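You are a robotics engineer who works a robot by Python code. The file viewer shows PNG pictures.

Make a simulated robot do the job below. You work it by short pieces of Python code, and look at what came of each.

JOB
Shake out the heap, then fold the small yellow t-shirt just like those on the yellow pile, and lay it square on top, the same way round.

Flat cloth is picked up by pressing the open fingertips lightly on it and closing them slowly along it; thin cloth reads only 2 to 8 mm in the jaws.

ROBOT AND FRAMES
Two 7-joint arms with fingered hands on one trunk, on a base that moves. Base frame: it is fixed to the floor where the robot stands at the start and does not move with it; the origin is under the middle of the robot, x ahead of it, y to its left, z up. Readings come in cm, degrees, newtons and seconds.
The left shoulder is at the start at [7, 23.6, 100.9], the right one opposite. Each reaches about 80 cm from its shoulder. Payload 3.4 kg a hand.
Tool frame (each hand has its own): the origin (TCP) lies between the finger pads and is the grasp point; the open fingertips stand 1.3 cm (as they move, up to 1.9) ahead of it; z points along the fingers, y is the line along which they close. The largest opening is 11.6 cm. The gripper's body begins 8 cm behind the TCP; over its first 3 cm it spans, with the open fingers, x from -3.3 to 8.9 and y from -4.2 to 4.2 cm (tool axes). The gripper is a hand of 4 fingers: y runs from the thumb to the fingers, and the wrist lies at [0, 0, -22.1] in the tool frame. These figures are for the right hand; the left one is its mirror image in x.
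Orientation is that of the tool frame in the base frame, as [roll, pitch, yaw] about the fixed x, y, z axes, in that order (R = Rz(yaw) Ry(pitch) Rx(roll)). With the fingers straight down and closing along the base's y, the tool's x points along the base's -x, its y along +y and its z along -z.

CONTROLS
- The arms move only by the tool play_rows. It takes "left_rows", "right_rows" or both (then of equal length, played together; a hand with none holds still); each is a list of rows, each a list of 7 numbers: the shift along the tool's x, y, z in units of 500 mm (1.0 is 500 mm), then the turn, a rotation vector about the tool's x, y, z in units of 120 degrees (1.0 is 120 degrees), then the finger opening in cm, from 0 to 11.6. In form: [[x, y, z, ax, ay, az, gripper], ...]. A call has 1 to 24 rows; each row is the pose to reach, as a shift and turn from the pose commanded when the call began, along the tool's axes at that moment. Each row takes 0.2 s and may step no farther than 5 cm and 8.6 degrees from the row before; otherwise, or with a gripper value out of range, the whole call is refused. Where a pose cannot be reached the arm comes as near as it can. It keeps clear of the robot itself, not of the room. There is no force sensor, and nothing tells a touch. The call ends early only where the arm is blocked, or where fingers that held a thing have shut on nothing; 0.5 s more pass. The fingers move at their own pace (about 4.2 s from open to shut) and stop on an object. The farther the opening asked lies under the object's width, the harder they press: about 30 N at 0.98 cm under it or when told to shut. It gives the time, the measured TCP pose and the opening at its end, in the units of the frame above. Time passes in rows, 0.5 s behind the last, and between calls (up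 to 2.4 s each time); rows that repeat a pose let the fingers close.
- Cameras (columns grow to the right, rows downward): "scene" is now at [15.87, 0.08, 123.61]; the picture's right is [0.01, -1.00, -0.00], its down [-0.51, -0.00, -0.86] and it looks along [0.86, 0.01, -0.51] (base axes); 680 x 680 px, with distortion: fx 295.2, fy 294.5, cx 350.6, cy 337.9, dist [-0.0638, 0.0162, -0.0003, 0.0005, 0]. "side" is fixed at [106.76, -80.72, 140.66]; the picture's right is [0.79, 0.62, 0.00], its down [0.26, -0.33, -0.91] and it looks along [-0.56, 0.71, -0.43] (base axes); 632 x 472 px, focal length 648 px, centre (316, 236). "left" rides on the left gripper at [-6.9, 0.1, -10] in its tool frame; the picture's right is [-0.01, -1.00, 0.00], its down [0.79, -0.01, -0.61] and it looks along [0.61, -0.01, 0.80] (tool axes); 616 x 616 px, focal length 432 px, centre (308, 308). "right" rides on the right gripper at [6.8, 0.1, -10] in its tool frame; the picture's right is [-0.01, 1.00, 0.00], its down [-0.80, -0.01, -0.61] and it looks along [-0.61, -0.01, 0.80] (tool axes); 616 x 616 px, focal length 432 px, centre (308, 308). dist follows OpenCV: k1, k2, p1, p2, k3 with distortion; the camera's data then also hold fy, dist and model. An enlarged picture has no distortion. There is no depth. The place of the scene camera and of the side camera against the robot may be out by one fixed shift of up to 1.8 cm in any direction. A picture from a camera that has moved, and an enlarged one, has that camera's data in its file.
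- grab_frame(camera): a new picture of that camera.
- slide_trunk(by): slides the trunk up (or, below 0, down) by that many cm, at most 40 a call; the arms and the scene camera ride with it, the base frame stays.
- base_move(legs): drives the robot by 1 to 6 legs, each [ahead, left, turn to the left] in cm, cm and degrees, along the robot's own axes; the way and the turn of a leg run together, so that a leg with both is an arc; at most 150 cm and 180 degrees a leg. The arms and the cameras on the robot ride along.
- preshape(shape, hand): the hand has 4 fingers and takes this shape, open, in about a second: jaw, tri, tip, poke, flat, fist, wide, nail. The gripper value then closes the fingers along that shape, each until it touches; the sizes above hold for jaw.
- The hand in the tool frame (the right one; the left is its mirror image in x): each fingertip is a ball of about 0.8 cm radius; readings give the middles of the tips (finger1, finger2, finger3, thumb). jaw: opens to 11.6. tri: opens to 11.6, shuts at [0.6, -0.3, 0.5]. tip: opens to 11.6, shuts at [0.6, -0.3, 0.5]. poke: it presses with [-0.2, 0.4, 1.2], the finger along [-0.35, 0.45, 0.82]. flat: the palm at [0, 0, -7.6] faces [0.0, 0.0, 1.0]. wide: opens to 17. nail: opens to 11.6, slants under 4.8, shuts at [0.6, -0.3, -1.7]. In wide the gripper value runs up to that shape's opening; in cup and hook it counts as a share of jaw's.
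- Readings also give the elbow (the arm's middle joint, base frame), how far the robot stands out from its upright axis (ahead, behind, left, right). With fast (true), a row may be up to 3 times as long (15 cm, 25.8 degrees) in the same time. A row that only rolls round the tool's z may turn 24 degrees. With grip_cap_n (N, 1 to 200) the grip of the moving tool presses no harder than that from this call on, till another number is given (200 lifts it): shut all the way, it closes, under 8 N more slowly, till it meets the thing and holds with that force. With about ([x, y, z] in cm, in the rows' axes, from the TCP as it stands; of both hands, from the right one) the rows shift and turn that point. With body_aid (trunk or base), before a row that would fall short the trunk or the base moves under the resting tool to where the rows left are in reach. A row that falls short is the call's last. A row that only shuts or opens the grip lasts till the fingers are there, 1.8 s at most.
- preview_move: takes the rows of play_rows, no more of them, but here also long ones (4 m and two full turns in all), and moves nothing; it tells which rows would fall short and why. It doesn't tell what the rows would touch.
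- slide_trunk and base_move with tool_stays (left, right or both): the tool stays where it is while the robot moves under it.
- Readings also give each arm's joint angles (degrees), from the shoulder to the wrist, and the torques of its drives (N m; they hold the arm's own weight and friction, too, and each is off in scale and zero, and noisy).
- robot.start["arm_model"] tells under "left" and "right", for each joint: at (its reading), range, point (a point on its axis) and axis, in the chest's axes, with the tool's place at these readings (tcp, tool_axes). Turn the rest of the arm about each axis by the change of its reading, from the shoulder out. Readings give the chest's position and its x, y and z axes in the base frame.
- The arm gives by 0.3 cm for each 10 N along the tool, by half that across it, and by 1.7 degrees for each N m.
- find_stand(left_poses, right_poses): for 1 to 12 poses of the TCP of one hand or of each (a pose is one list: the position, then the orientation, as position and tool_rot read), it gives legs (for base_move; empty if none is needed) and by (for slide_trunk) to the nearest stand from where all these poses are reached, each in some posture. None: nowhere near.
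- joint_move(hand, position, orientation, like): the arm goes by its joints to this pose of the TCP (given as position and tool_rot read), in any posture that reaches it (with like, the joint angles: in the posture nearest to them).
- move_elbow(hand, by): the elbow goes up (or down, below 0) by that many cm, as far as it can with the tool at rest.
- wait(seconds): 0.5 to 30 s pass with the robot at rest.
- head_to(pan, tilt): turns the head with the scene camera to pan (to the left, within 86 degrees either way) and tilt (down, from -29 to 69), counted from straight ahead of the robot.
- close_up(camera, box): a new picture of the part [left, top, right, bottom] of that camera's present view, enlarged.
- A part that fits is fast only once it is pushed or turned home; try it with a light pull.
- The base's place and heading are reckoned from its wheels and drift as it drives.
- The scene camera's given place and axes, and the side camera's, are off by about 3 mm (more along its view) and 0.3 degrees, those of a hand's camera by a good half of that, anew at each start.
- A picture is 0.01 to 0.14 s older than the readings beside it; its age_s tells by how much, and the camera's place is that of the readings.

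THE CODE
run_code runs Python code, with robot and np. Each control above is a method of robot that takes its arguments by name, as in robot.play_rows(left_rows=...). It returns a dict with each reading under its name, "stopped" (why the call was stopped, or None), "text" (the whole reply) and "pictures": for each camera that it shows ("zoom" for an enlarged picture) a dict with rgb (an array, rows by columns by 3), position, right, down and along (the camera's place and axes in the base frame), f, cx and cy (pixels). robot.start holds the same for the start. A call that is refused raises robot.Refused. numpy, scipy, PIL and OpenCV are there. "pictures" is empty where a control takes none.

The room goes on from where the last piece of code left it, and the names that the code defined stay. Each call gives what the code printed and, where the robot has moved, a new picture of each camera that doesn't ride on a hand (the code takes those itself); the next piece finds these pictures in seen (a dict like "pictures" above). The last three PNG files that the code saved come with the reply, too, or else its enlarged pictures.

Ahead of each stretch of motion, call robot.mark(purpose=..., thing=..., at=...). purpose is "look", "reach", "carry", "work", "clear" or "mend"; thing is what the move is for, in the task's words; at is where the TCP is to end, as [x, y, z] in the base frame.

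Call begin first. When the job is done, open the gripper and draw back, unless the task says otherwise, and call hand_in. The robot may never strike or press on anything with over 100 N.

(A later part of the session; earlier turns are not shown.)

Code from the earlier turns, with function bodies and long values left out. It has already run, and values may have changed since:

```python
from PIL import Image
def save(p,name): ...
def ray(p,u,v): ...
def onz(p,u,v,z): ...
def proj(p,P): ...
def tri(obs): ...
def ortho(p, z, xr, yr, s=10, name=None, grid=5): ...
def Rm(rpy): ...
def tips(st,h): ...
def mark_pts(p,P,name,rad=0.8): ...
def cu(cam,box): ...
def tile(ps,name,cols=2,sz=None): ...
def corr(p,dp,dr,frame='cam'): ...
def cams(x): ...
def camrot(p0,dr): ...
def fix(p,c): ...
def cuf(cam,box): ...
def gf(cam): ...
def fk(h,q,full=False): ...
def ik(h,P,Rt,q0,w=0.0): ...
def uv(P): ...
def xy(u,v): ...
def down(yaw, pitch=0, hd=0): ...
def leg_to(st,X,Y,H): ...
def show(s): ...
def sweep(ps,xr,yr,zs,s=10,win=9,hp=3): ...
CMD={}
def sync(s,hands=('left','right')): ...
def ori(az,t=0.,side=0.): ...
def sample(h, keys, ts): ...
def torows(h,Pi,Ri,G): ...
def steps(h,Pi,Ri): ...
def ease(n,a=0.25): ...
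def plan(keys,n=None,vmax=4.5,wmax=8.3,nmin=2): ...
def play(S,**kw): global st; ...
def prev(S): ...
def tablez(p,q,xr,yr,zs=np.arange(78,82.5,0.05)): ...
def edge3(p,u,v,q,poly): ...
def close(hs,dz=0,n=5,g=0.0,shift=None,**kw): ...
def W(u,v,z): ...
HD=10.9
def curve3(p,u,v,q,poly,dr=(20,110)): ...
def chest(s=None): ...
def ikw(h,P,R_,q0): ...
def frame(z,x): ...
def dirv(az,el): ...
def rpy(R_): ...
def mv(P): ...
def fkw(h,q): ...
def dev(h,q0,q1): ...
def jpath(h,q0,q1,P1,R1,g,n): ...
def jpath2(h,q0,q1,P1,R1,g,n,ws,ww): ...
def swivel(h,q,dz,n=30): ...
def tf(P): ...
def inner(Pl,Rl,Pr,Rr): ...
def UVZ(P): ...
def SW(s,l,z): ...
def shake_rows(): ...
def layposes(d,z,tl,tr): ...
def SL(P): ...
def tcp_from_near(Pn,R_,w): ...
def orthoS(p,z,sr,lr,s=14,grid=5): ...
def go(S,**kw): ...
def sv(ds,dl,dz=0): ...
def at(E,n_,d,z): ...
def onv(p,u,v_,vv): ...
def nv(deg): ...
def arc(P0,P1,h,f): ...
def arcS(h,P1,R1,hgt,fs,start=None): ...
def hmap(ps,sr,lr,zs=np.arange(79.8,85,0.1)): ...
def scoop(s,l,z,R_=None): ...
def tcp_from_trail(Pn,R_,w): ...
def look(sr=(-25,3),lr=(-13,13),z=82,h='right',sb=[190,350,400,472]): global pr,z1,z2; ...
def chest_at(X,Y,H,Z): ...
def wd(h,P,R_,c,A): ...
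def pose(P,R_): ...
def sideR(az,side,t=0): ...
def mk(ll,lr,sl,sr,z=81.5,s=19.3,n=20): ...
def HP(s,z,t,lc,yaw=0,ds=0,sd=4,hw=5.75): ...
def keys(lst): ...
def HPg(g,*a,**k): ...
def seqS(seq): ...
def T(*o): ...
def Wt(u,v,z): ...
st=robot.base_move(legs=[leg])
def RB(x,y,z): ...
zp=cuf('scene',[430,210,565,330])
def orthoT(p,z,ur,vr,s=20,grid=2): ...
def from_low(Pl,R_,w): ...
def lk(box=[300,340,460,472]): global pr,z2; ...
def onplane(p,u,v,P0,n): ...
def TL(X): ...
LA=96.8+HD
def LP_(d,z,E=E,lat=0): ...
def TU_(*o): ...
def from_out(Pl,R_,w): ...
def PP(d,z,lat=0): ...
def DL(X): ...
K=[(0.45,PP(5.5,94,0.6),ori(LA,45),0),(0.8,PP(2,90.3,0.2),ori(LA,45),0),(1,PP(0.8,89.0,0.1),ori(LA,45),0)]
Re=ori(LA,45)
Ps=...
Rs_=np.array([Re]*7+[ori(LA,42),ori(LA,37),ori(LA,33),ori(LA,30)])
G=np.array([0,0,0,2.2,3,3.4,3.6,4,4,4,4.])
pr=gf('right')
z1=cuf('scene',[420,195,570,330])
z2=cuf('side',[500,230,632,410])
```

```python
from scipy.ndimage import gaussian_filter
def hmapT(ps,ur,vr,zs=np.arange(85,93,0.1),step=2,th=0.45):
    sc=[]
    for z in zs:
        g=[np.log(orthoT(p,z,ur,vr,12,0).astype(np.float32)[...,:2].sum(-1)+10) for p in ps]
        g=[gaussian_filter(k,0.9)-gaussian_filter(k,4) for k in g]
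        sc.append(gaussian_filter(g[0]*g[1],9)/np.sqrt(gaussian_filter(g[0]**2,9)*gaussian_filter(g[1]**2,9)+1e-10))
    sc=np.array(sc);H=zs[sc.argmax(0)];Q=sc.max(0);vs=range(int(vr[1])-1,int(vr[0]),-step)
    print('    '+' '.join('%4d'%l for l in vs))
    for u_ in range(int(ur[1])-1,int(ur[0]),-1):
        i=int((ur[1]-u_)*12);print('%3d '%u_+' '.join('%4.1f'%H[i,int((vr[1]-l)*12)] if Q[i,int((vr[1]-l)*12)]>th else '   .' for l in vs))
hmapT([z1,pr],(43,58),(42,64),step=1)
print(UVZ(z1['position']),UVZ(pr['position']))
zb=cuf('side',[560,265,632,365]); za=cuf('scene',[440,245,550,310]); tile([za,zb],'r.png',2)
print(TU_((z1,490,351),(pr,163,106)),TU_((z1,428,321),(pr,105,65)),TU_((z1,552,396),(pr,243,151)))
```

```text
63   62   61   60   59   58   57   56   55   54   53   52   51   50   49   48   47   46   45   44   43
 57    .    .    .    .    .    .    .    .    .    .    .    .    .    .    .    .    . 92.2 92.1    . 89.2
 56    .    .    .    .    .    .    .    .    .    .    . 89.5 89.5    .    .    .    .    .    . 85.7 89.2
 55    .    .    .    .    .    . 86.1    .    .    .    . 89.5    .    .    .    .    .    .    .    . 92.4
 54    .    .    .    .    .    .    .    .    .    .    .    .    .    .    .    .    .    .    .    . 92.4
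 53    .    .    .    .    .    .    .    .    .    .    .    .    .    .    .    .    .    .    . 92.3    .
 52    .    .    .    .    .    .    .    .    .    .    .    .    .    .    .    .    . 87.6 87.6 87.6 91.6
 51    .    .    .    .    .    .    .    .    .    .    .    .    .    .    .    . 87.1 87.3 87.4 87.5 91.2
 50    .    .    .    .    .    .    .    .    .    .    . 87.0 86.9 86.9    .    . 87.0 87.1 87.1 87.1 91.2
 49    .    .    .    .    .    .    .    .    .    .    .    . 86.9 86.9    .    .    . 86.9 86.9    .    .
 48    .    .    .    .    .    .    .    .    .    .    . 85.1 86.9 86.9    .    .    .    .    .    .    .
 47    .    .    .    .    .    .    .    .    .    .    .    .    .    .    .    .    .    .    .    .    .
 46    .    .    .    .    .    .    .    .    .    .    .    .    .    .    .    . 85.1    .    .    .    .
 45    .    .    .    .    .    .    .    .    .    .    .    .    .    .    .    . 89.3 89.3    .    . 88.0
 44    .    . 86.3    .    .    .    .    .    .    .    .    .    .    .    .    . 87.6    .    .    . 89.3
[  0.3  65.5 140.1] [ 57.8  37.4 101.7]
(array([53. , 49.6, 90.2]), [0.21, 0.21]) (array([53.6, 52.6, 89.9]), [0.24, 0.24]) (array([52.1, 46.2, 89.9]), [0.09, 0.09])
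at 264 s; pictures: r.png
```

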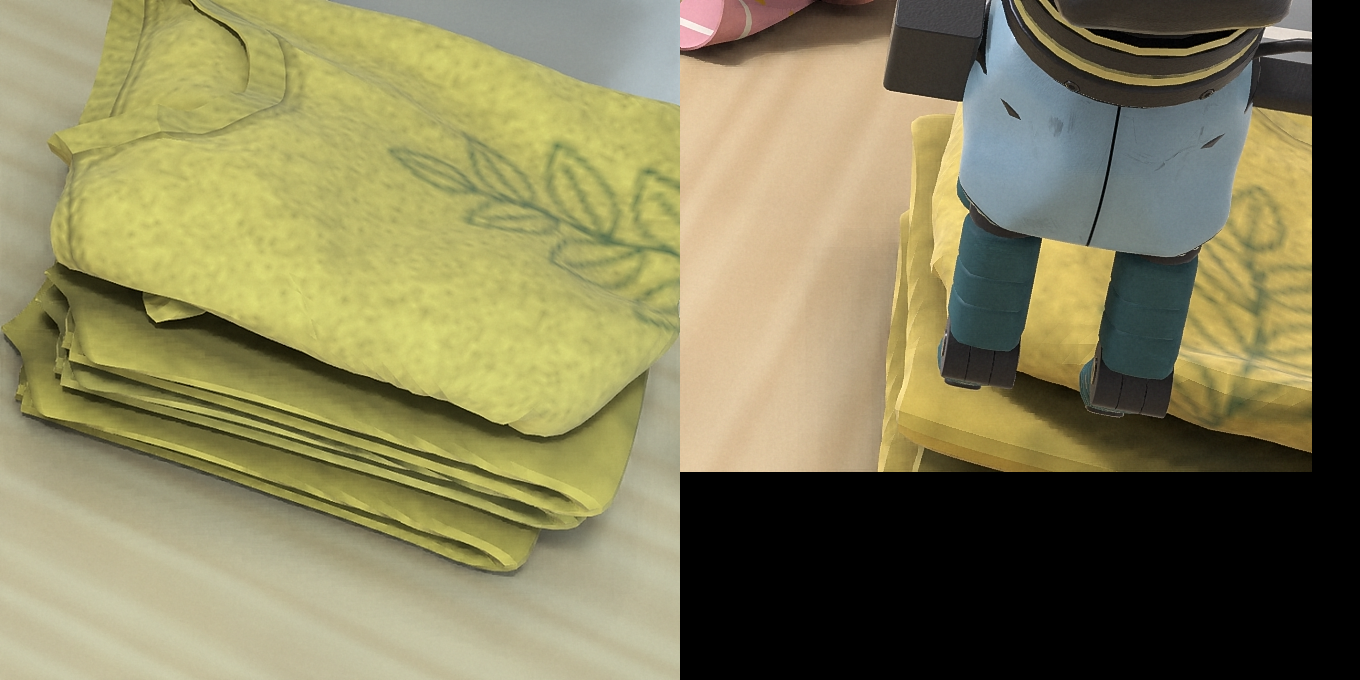

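```python
Rl=ori(HD-2,80)
Pl_=W(33,61,88.5)
robot.mark(purpose='mend',thing='near side of the folded t-shirt on the pile',at=list(Pl_))
S=plan({'left':[(0.55,W(20,74,94),ori(HD+35,45),5),(1,Pl_,Rl,5.5)]},vmax=3.5)
r=prev(S)
q=np.array(st['left_joint angles'],float)
for P_,R__ in zip(*S['left'][:2]):
    q,e=ikw('left',P_,R__,q)
print(q.round(0),e)
```

```text
19 left hand would fall short: row 15, 16, 17, 18, 19 (row 15: joint 2, 5 at its end (1 is at the shoulder); short by 1.4 cm and 4.0 degrees; another posture of the arm reaches the last pose; with body_aid the robot looks for a place from which the rows are in reach)
left fingertips at the last pose, as now bent (base frame): [[67.7, 15.6, 86.2], [68.3, 11.8, 86.2], [69.1, 12.0, 90.7], [68.5, 15.7, 90.7]]
[  92.  -23. -134.   99. -164.   80.  133.] 8.446340771229327
at 264 s; pictures: scene, side
```

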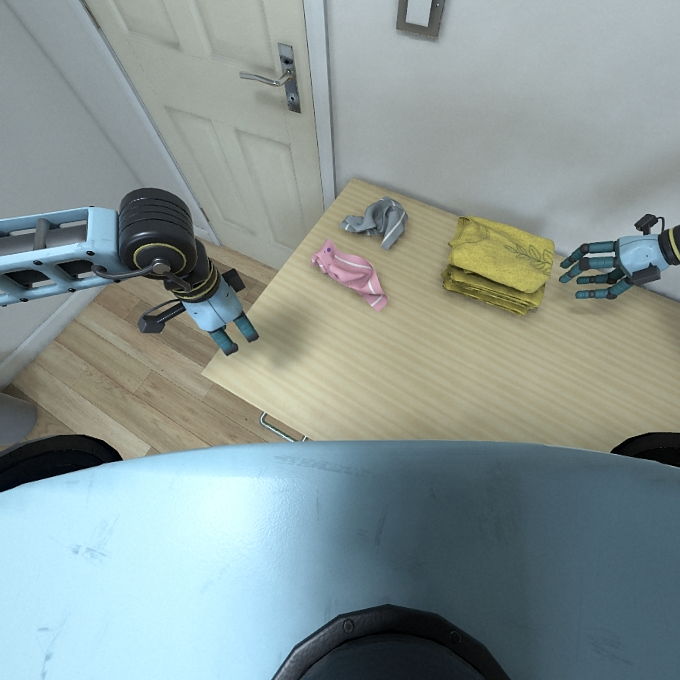

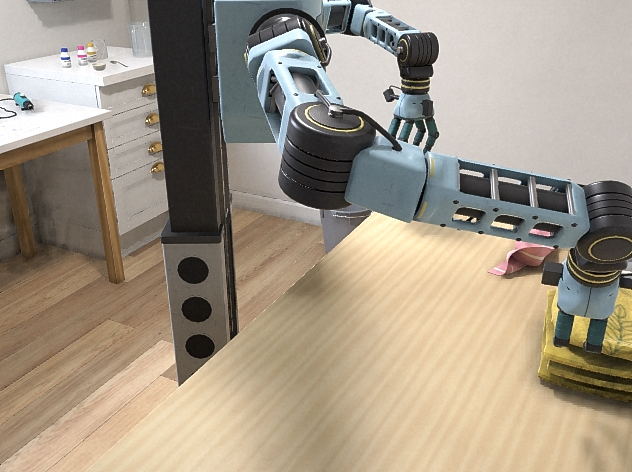

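```python
def simq(h,S):
    q=np.array(st[h+'_joint angles'],float);em=0
    for P_,R__ in zip(*S[h][:2]):
        q,e=ikw(h,P_,R__,q);em=max(em,e)
    return q.round(0),round(em,2)
for az,t,P_ in ((-25,70,W(35,66,89)),(-35,72,W(36,67,89)),(-15,65,W(36,64,89)),(-25,78,W(36,66,88.5)),(-10,50,W(47,61,87.5)),(-25,50,W(47,61,87.5))):
    S=plan({'left':[(0.5,W(21,78,94),ori(HD+20,30),5),(1,P_,ori(HD+az,t),5.5)]},n=20)
    r=robot.preview_move(left_rows=torows('left',*S['left']))
    print(az,t,r['text'].split('\n')[0][:200],simq('left',S))
```

```text
-25 70 left hand would fall short: row 14, 15, 16, 17, 18, 19, 20 (row 14: joint 5 at its end (1 is at the shoulder); short by 0.6 cm and 2.0 degrees; another posture of the arm reaches the last pose; with b (array([ 107.,  -23., -140.,  101., -164.,   53.,  134.]), np.float64(9.99))
-35 72 left hand would fall short: row 14, 15, 16, 17, 18, 19, 20 (row 14: joint 5 at its end (1 is at the shoulder); short by 2.4 cm and 9.0 degrees; another posture of the arm reaches the last pose; with b (array([  -3.,   -7.,  -28.,   92., -131.,   41.,  -62.]), np.float64(2.73))
-15 65 left hand would fall short: row 16, 17, 18, 19, 20 (row 16: the arm would meet the robot's body; short by 1.5 cm and 3.0 degrees; another posture of the arm reaches the last pose; with body_aid the ro (array([ 101.,  -23., -140.,   96., -164.,   56.,  134.]), np.float64(4.75))
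-25 78 left hand would fall short: row 14, 15, 16, 17, 18, 19, 20 (row 14: joint 3, 5 at its end (1 is at the shoulder); short by 1.6 cm and 5.0 degrees; another posture of the arm reaches the last pose; wit (array([ 105.,  -23., -139.,   99., -164.,   57.,  134.]), np.float64(13.04))
-10 50 every row is in reach (array([  70.,  -20., -114.,   54., -151.,   38.,   78.]), np.float64(0.0))
-25 50 every row is in reach (array([  75.,  -16., -119.,   55., -139.,   21.,   63.]), np.float64(0.0))
at 264 s; pictures: scene, side
```

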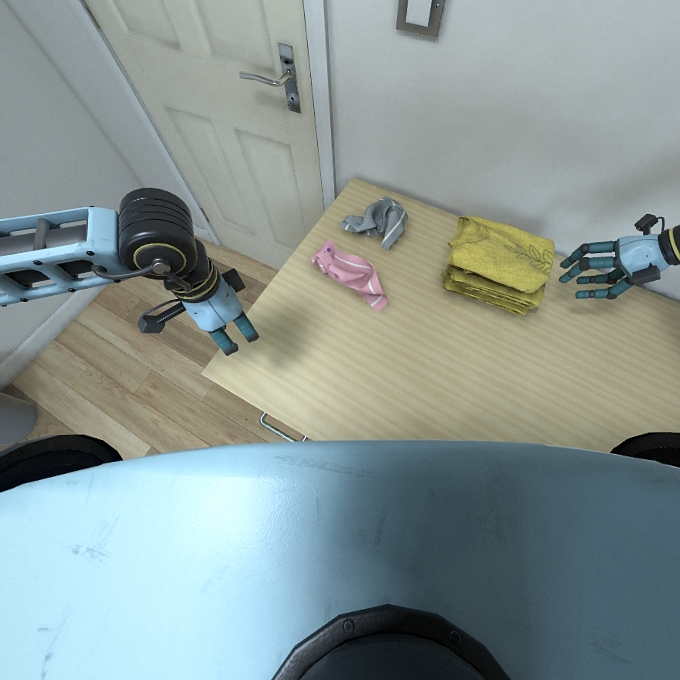

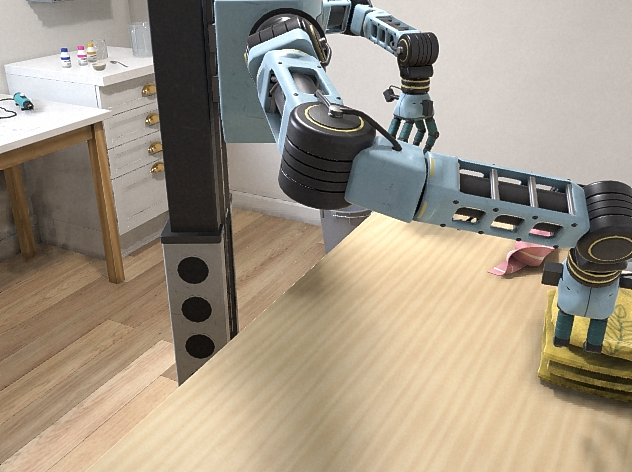

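```python
for az,t,P_ in ((-25,52,W(40.5,63,84)),(-20,55,W(40.5,63,84)),(-30,55,W(41,65,84)),(-15,52,W(40.5,61,84))):
    S=plan({'left':[(0.55,W(27,73,93),ori(HD+10,30),3),(1,P_,ori(HD+az,t),3)]},n=20)
    r=robot.preview_move(left_rows=torows('left',*S['left']))
    R_=ori(HD+az,t)
    print(az,t,r['text'][:330],simq('left',S),'cam',UVZ(P_+R_@np.array([-6.9,0,-10])))
ps=gf('scene')
print('pink',[UVZ(onz(ps,*p,z)) for p,z in (((385,309),80),((388,297),81),((370,265),82),((330,240),83),((312,260),81))],'grey',[UVZ(onz(ps,*p,z)) for p,z in (((388,249),80),((408,217),81))])
```

```text
-25 52 left hand would fall short: row 18, 19, 20 (row 18: joint 5 at its end (1 is at the shoulder); short by 1.0 cm and 2.0 degrees; another posture of the arm reaches the last pose; with body_aid the robot looks for a place from which the rows are in reach)
left fingertips at the last pose, as now bent (base frame): [[74.4, 19.2, 81 (array([  47.,    2.,  -88.,   75., -164.,   34.,   42.]), np.float64(0.31)) cam [36.3 72.6 90.2]
-20 55 left hand would fall short: row 17, 18, 19, 20 (row 17: joint 5 at its end (1 is at the shoulder); short by 1.5 cm and 3.0 degrees; another posture of the arm reaches the last pose; with body_aid the robot looks for a place from which the rows are in reach)
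left fingertips at the last pose, as now bent (base frame): [[74.3, 19.1 (array([  70.,   -5., -117.,   74., -164.,   34.,   83.]), np.float64(2.58)) cam [35.2 72.3 89.7]
-30 55 every row is in reach
left fingertips at the last pose, as now bent (base frame): [[74.8, 21.3, 81.9], [73.5, 17.7, 81.9], [76.0, 16.8, 85.6], [77.3, 20.4, 85.6]] (array([  56.,    6., -100.,   74., -164.,   23.,   52.]), np.float64(0.01)) cam [37.4 75.1 89.7]
-15 52 every row is in reach
left fingertips at the last pose, as now bent (base frame): [[74.4, 17.1, 81.9], [74.1, 13.3, 81.9], [76.9, 13.1, 85.5], [77.2, 16.9, 85.5]] (array([  83.,  -22., -138.,   72., -164.,   37.,  118.]), np.float64(0.0)) cam [34.7 69.7 90.2]
pink [array([34.2, 74.1, 80. ]), array([36.9, 74.7, 81. ]), array([42.5, 82.2, 82. ]), array([44.1, 94.2, 83. ]), array([37.9, 96. , 81. ])] grey [array([50.8, 80.9, 80. ]), array([62.7, 80.5, 81. ])]
at 264 s; pictures: scene, side
```

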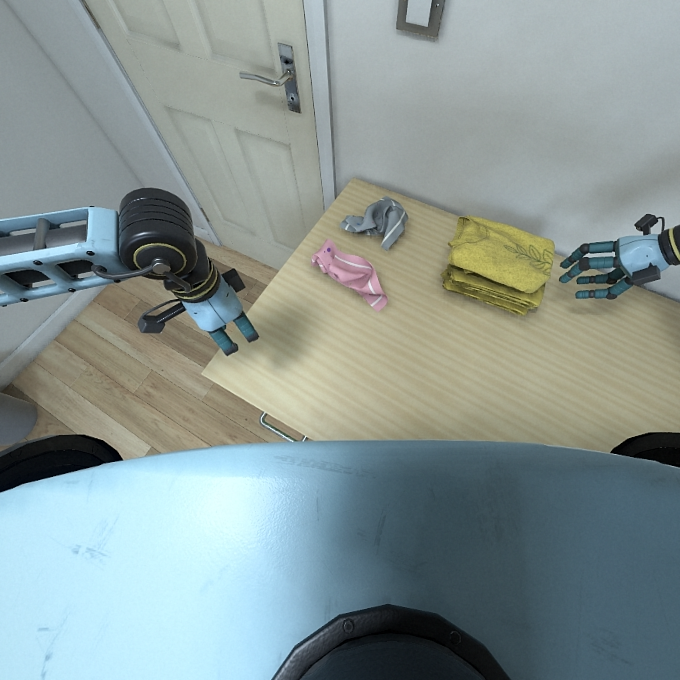

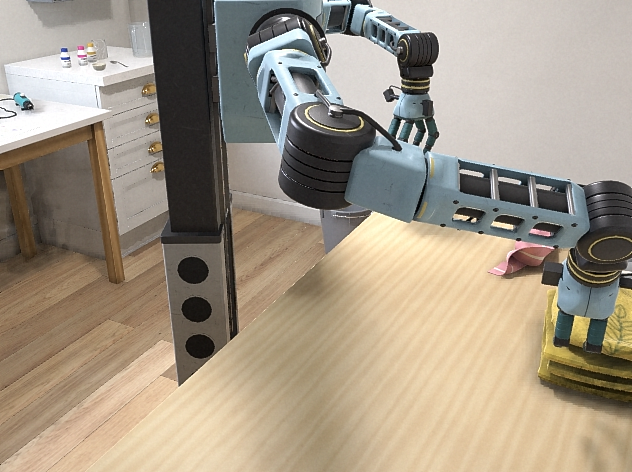

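```python
Rl=ori(HD-20,45); Pl_=W(39.5,62.5,84)
robot.mark(purpose='mend',thing='near side of the folded t-shirt on the pile',at=list(Pl_))
S=plan({'left':[(0.55,W(27,73,93),ori(HD+10,27),3),(1,Pl_,Rl,3)]},vmax=3.5)
print(simq('left',S))
go(S)
pl=gf('left'); save(pl,'l.png')
Image.fromarray(np.rot90(np.asarray(pl['rgb']).astype(np.uint8),1)).save('l.png')
```

```text
(array([  71.,   -6., -116.,   76., -154.,   38.,   76.]), np.float64(0.0))
19 every row is in reach
left fingertips at the last pose, as now bent (base frame): [[73.0, 18.5, 82.0], [72.4, 14.7, 82.0], [75.7, 14.2, 85.3], [76.3, 18.0, 85.3]]
left n 19 pos [73.99, 16.32, 84.05] err [-0.02 -0.11  0.05] rot err 0.2 w 3.04 q [70.9, -5.4, -115.4, 76.9, -154.9, 38.7, 75.4]
at 269 s; pictures: scene, side, l.png
```

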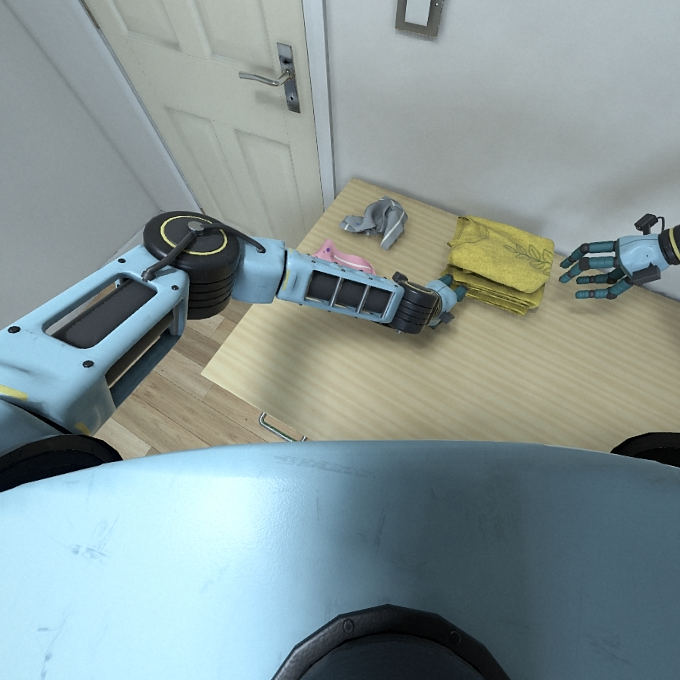

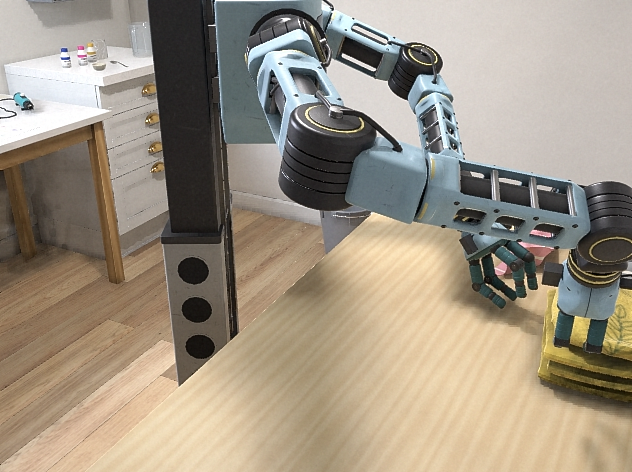

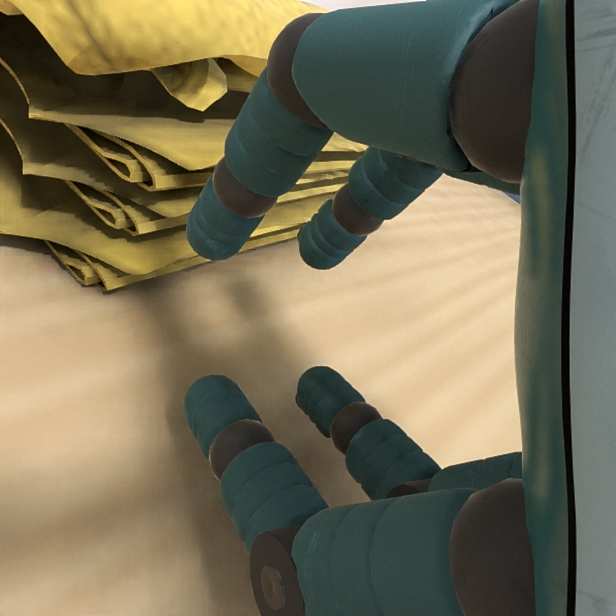

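```python
za=cuf('left',[420,0,616,300])
Image.fromarray(np.rot90(np.asarray(za['rgb']).astype(np.uint8),1)).resize((924,924)).save('l.png')
# rotated picture (x,y) -> raw (615-y, x)
print('hem tip',TU_((pl,615-110,200),(z1,201,397)))
print('shoulder corner',TU_((pl,615-73,85),(z1,133,355)))
print('pile near corner',TU_((pl,615-176,152),(z1,147,423)))
```

```text
hem tip (array([47.1, 60.8, 86.2]), [0.31, 0.31])
shoulder corner (array([47.6, 64.7, 86.6]), [0.41, 0.41])
pile near corner (array([46.1, 62.7, 84.2]), [0.18, 0.18])
at 269 s; pictures: l.png
```

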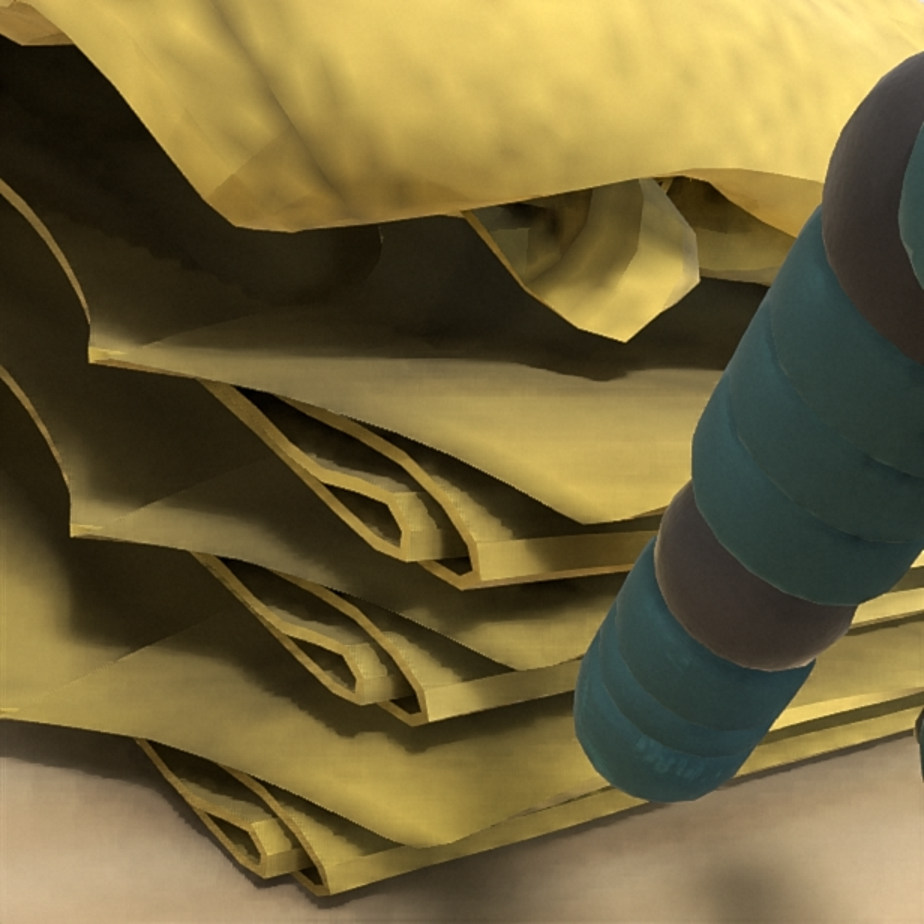

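```python
pr=gf('right'); z1=cuf('scene',[420,195,570,330]); zs_=cuf('side',[530,280,632,400])
zr=cuf('right',[150,0,420,270])
tile([zr,zs_],'r.png',2)
for z in (86.5,87.5,88.5): print(z,[UVZ(onz(pr,*p,z))[:2].tolist() for p in ((325,20),(307,90),(305,140),(290,185),(270,220),(235,230))])
print('pile fold near corner',TU_((pr,338,240),(z1,521,535)))
for z in (84.2,84.8,85.4): print(z,[UVZ(onz(pr,*p,z))[:2].tolist() for p in ((338,240),(357,170),(380,20),(270,228))],[UVZ(onz(z1,*p,z))[:2].tolist() for p in ((521,535),(540,490),(556,440),(330,473),(147,423))])
print('my corner',TU_((pr,250,228),(z1,480,480)),TU_((pr,275,215),(z1,500,477)))
tile([orthoT(pr,87.5,(44,60),(40,58),s=30),orthoT(z1,87.5,(44,60),(40,58),s=30)],'o.png',2)
```

```text
86.5 [[55.8, 45.3], [53.5, 45.7], [51.7, 45.6], [49.7, 46.1], [47.6, 47.1], [46.3, 49.2]]
87.5 [[55.9, 44.7], [53.8, 45.2], [52.1, 45.1], [50.2, 45.6], [48.3, 46.4], [47.0, 48.4]]
88.5 [[56.0, 44.2], [54.1, 44.6], [52.5, 44.5], [50.7, 45.0], [49.0, 45.8], [47.8, 47.6]]
pile fold near corner (array([47.4, 44. , 85.6]), [0.09, 0.09])
84.2 [[46.4, 44.5], [50.2, 44.1], [55.8, 44.3], [45.6, 48.6]] [[48.6, 43.5], [51.8, 43.3], [55.3, 43.2], [47.8, 53.2], [46.3, 62.7]]
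84.8 [[46.8, 44.2], [50.5, 43.9], [55.8, 44.0], [46.0, 48.2]] [[48.1, 43.8], [51.2, 43.5], [54.7, 43.5], [47.3, 53.3], [45.8, 62.7]]
85.4 [[47.2, 44.0], [50.7, 43.7], [55.9, 43.8], [46.4, 47.8]] [[47.6, 44.0], [50.7, 43.7], [54.1, 43.7], [46.7, 53.5], [45.3, 62.8]]
my corner (array([47.7, 47.4, 87.8]), [0.05, 0.05]) (array([48.6, 46.4, 87.4]), [0.11, 0.11])
at 269 s; pictures: r.png, o.png
```

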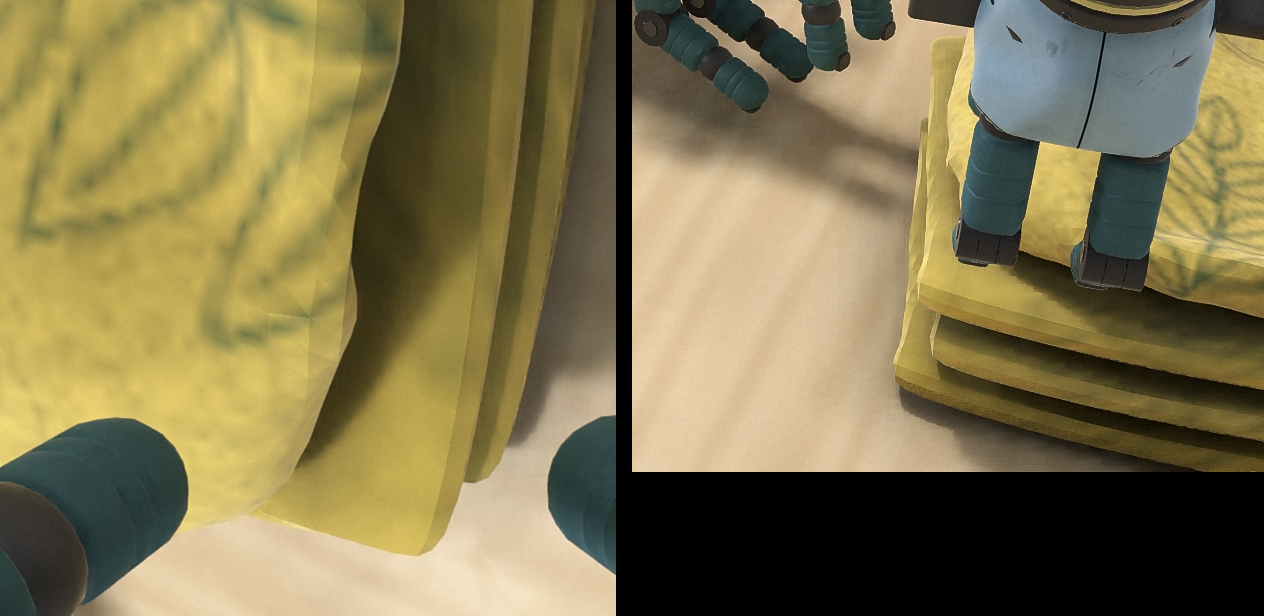

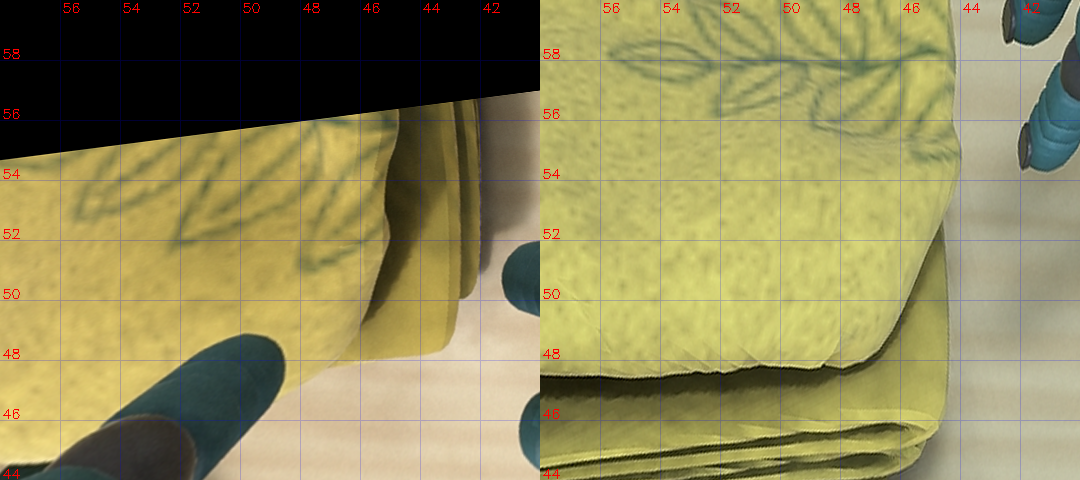

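```python
azc=HD+83; Rc=ori(azc,45); ecc=np.array([np.cos(np.radians(azc)),np.sin(np.radians(azc)),0])
Pc=from_out(W(51.2,45.7,86.6),Rc,4.8); print(UVZ(Pc))
robot.mark(purpose='mend',thing='near fold corner of the t-shirt on the pile',at=list(Pc))
S=plan({'right':[(0.55,Pc-3.2*ecc+[0,0,0.6],Rc,4.8),(1,Pc,Rc,4.8)]},n=8)
go(S)
print([UVZ(t) for t in tips(st,'right')])
pr=gf('right'); z1=cuf('scene',[440,210,620,330]); tile([pr,z1],'r.png',2)
```

```text
[51.5 47.6 89.2]
8 every row is in reach
right fingertips at the last pose, as now bent (base frame): [[90.6, 2.5, 86.9], [86.8, 2.2, 86.9], [86.5, 6.2, 90.8], [90.3, 6.5, 90.8]]
right n 8 pos [88.58, 3.89, 89.21] err [ 0.02 -0.21  0.03] rot err 0.2 w 4.79 q [14.3, 73.8, -32.6, 82.3, -57.2, 51.5, -77.9]
[array([53.1, 45.3, 86.6]), array([49.3, 45.8, 86.7]), array([49.9, 50.3, 91.1]), array([53.6, 49.8, 91.1])]
at 271 s; pictures: scene, side, r.png
```

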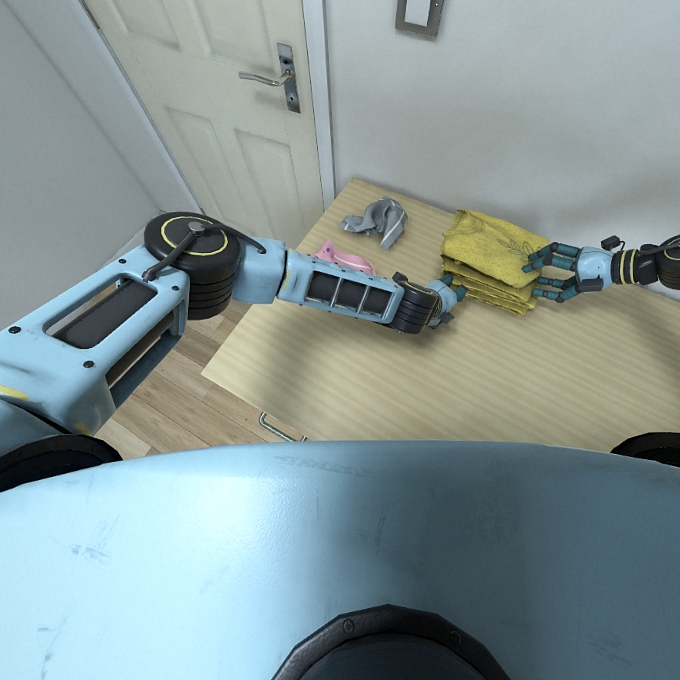

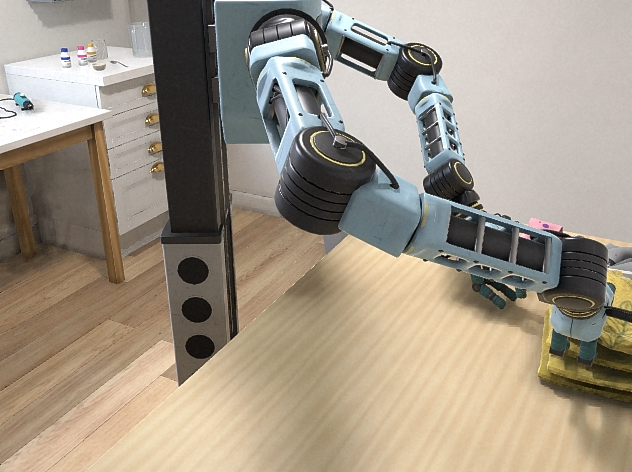

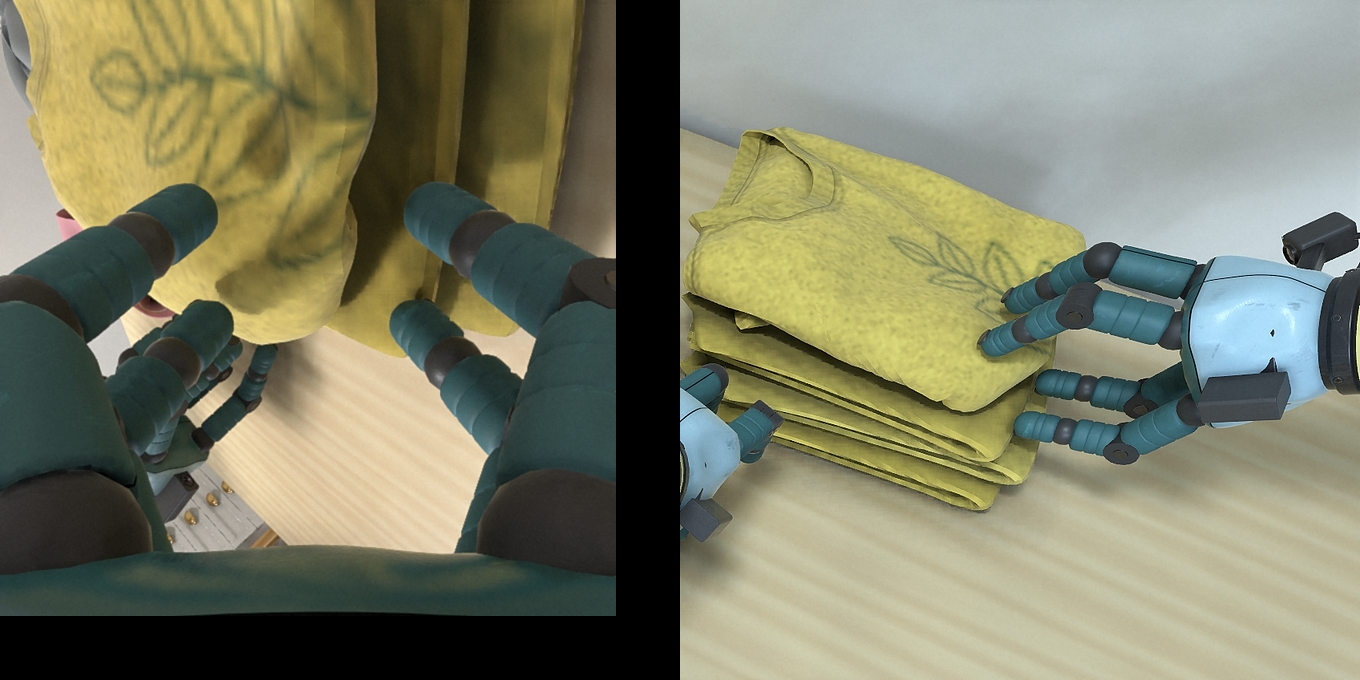

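```python
z1n=cuf('scene',[420,195,570,330]); pl=gf('left')
tile([orthoT(zp,85.6,(38,70),(40,72),s=20),orthoT(z1n,85.6,(38,70),(40,72),s=20)],'o.png',2)
save(z1n,'z1.png')
Image.fromarray(np.rot90(np.asarray(pl['rgb']).astype(np.uint8),1)).save('l.png')
print(st['text'][:1500])
```

```text
clock: 270.7
left_position: [73.98, 16.3, 84.03]
left_tool_rot: [-135.1, 0.2, -99.1]
left_width: 3.04
left_shape: jaw
left_fingertips: [[-1.89, 2.31, 0.49], [1.91, 2.35, 0.46], [1.83, -2.39, 0.48], [-1.92, -2.31, 0.41]]
left_joint angles: [70.8, -5.4, -115.4, 76.8, -154.9, 38.6, 75.4]
left_joint torques: [9.83, -1.45, 5.83, 0.98, -0.36, -0.11, 0.07]
left_elbow: [39.31, 38.0, 113.9]
right_position: [88.58, 3.89, 89.21]
right_tool_rot: [-135.1, 0.2, 3.9]
right_width: 4.79
right_shape: jaw
right_fingertips: [[1.94, 3.16, 0.46], [-1.9, 3.15, 0.43], [-1.87, -3.19, 0.53], [1.85, -3.16, 0.5]]
right_joint angles: [14.3, 73.8, -32.6, 82.3, -57.2, 51.5, -77.9]
right_joint torques: [7.06, 8.84, 5.68, 1.46, 0.52, -0.23, -0.07]
right_elbow: [65.8, -27.8, 115.7]
right joints allow a turn about the tool's z of: [250.0, -100.0]
trunk travel left (down, up): [-74.6, 19.4]
robot x, y, heading: [25.78, 3.6, 38.7]
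stands out: [54.0, 26.0, 29.0, 58.0]
chest position: [26.16, 3.49, 123.9]
chest axes: [[0.7801, 0.6257, -0.002], [-0.6257, 0.7801, 0.0022], [0.0029, -0.0005, 1.0]]
head pan, tilt: [0.0, 66.0]
at 271 s; pictures: o.png, z1.png, l.png
```

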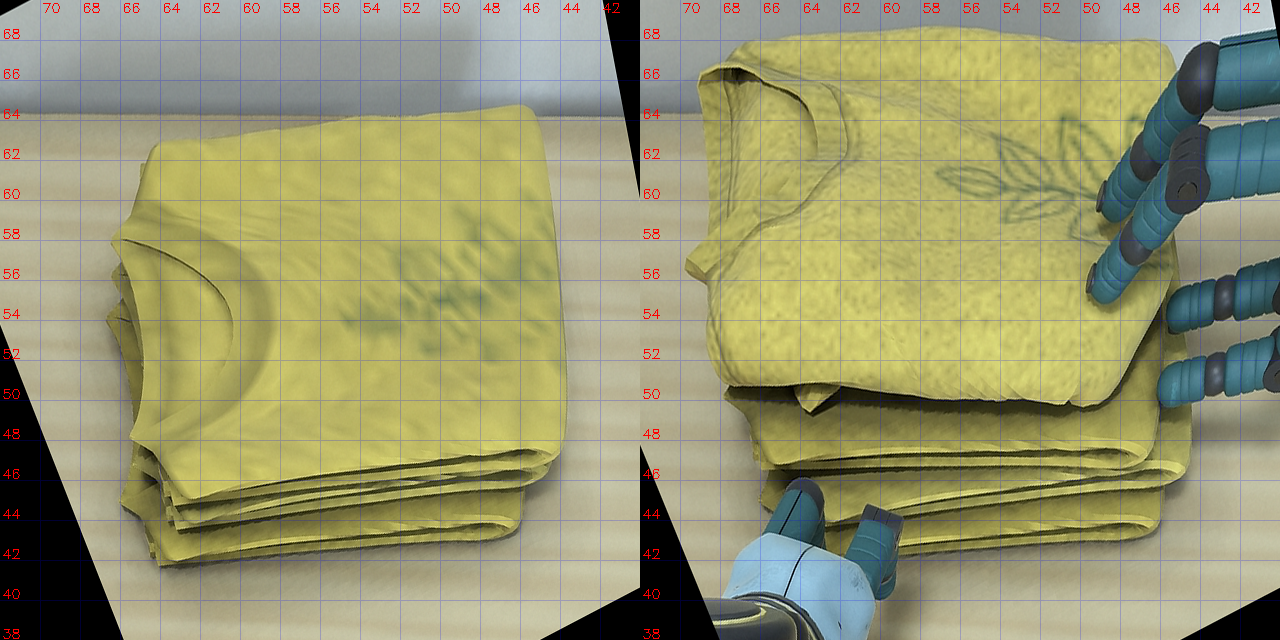

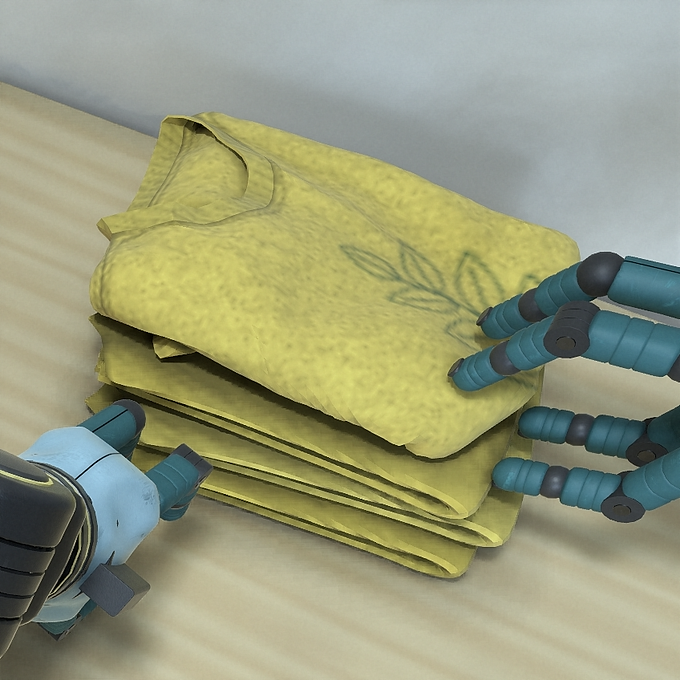

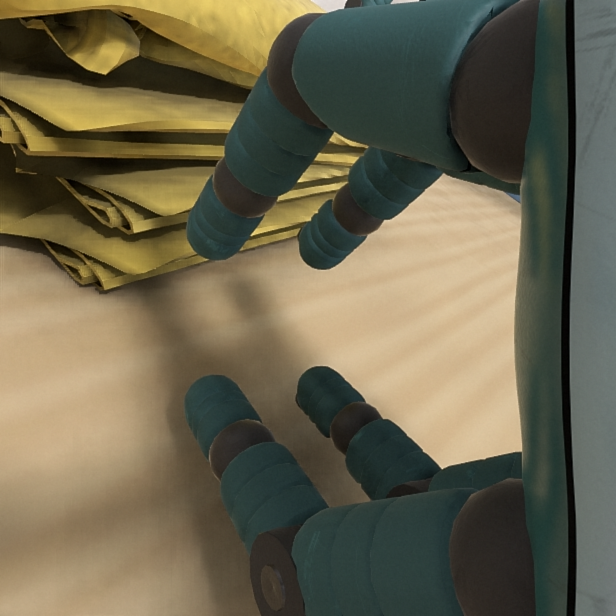

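```python
pr=gf('right')
for z in (87,87.7,88.4): print(z,[UVZ(onz(pr,*p,z))[:2].tolist() for p in ((377,20),(375,100),(352,195),(355,250),(335,310),(300,340),(255,340))])
print('leaf',TU_((pr,153,163),(z1n,388,297)),'stem',TU_((pr,275,88),(z1n,470,313)),'top',TU_((pr,92,75),(z1n,340,246)))
print('corner',TU_((pr,290,341),(z1n,443,458)))
```

```text
87 [[57.5, 46.7], [55.9, 46.8], [53.4, 47.7], [51.6, 47.7], [49.0, 48.7], [46.7, 50.9], [45.1, 54.4]]
87.7 [[57.5, 46.2], [56.0, 46.3], [53.7, 47.1], [52.1, 47.1], [49.6, 48.0], [47.5, 50.1], [46.0, 53.2]]
88.4 [[57.5, 45.7], [56.1, 45.7], [54.0, 46.5], [52.5, 46.5], [50.3, 47.4], [48.3, 49.2], [46.9, 52.1]]
leaf (array([54.3, 54.7, 89.7]), [0.27, 0.27]) stem (array([56.6, 50.1, 88. ]), [0.64, 0.64]) top (array([57. , 57.8, 89.5]), [0.08, 0.08])
corner (array([47.8, 49.6, 88.3]), [0.23, 0.23])
at 271 s; pictures: none, as the robot has not moved
```

```python
P0=CMD['right'][0].copy()
robot.mark(purpose='mend',thing='near fold corner of the t-shirt on the pile',at=list(P0+1.9*ecc+[0,0,0.6]))
Ps=np.array([P0-0.2*ecc+[0,0,0.45],P0+0.1*ecc+[0,0,0.75],P0+1.0*ecc+[0,0,0.7],P0+1.7*ecc+[0,0,0.65],P0+2.0*ecc+[0,0,0.6]])
go({'right':(Ps,np.array([Rc]*5),np.full(5,4.8))})
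print([UVZ(t) for t in tips(st,'right')]); pa=gf('right')
close(['right'],dz=-0.6,n=7,shift={'right':-0.6*ecc})
print([UVZ(t) for t in tips(st,'right')])
pr=gf('right'); z1=cuf('scene',[420,195,570,330]); tile([pa,pr],'r.png',2); save(z1,'z1.png')
```

```text
5 every row is in reach
right fingertips at the last pose, as now bent (base frame): [[90.5, 4.2, 87.2], [86.7, 3.9, 87.2], [86.3, 8.5, 91.7], [90.1, 8.8, 91.7]]
right n 5 pos [88.42, 5.95, 89.74] err [-0.01 -0.14 -0.04] rot err 0.2 w 4.79 q [17.3, 72.1, -33.8, 83.6, -60.9, 51.2, -73.6]
[array([53.4, 47.4, 87.2]), array([49.5, 47.8, 87.2]), array([50.1, 52.3, 91.6]), array([53.8, 51.8, 91.6])]
right n 8 pos [88.49, 5.38, 89.22] err [ 0.02 -0.11  0.04] rot err 0.2 w 0.0 q [16.4, 72.0, -33.5, 82.7, -60.0, 51.2, -75.2]
[array([53.4, 48.4, 88. ]), array([49.7, 49. , 88. ]), array([49.9, 50.2, 89.3]), array([53.6, 49.5, 89.2])]
at 276 s; pictures: scene, side, r.png, z1.png
```

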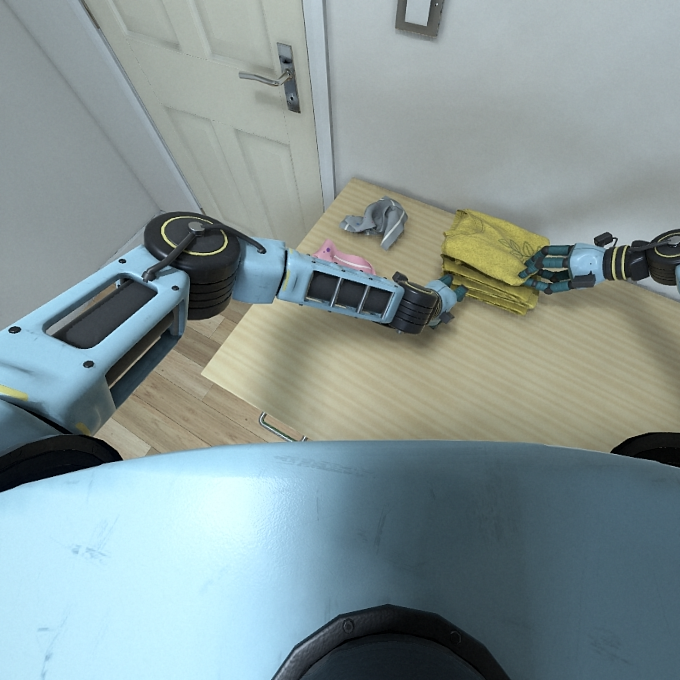

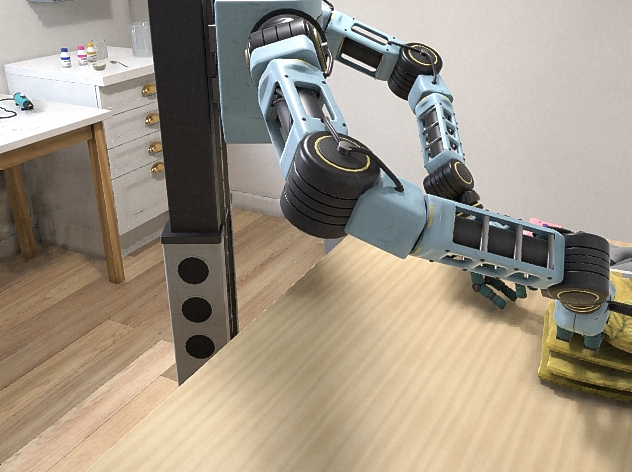

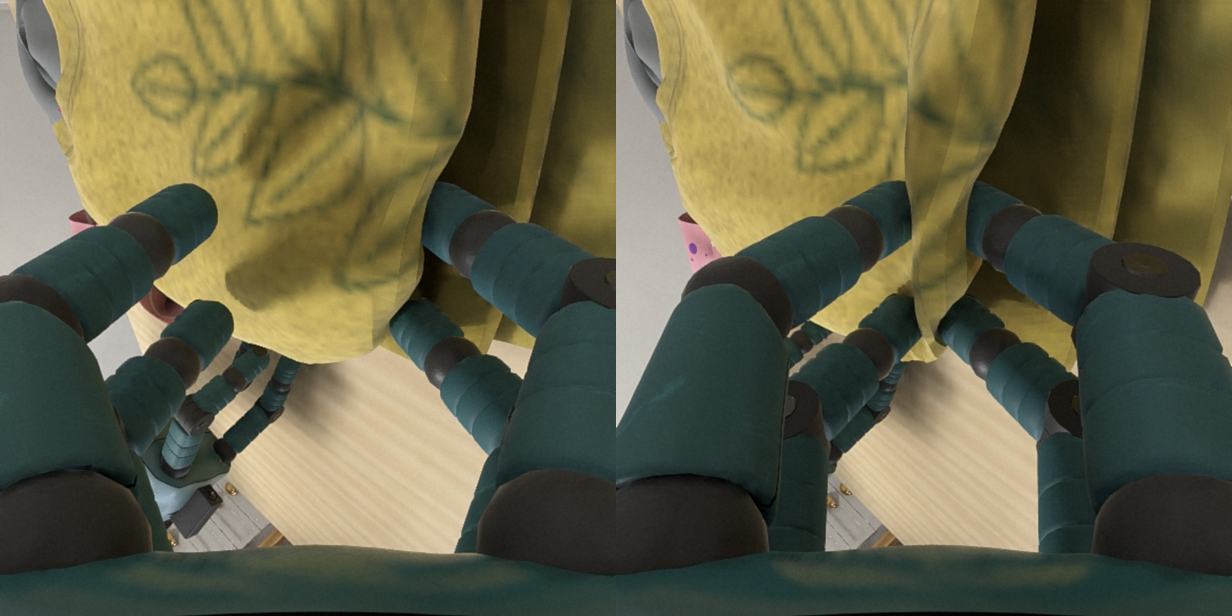

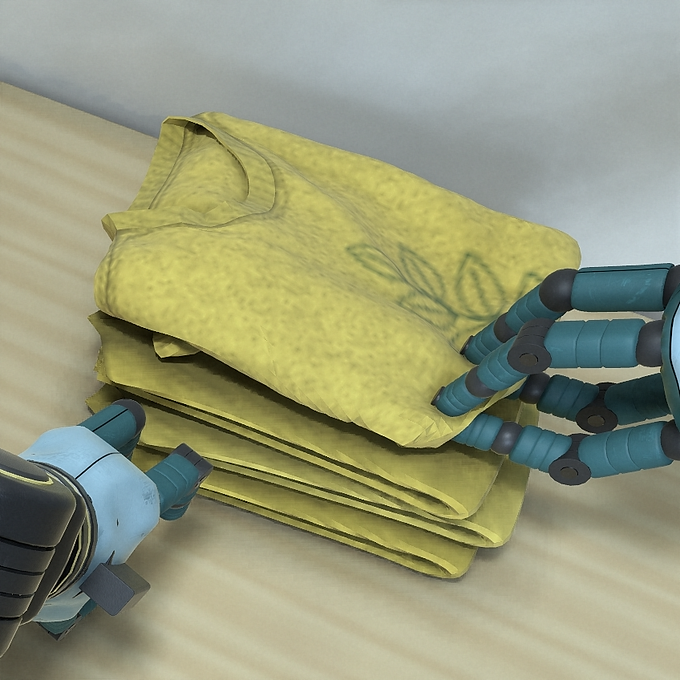

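```python
P0=CMD['right'][0].copy(); print(UVZ(P0))
P1=W(50.8,46.9,89.2); R1=ori(HD+94,45)
robot.mark(purpose='mend',thing='near fold corner of the t-shirt on the pile',at=list(P1))
go(plan({'right':[(0.5,(P0+P1)/2+[0,0,0.7],ori(HD+88.5,45),0),(1,P1,R1,0)]},n=6))
pr=gf('right'); z1=cuf('scene',[420,195,570,330]); pl=gf('left')
tile([pr,np.rot90(np.asarray(pl['rgb']),1)],'r.png',2); save(z1,'z1.png')
tile([orthoT(z1n,88.3,(38,70),(40,72),s=20),orthoT(z1,88.3,(38,70),(40,72),s=20)],'o.png',2)
```

```text
[51.6 49.  89.2]
6 every row is in reach
right fingertips at the last pose, as now bent (base frame): [[90.0, 3.4, 88.1], [86.3, 2.5, 88.1], [86.0, 3.6, 89.1], [89.6, 4.5, 89.3]]
right n 6 pos [88.1, 3.2, 89.22] err [ 0.03 -0.06  0.02] rot err 0.1 w 0.0 q [19.8, 69.2, -32.9, 74.4, -59.1, 64.5, -87.7]
at 278 s; pictures: scene, side, r.png, z1.png, o.png
```

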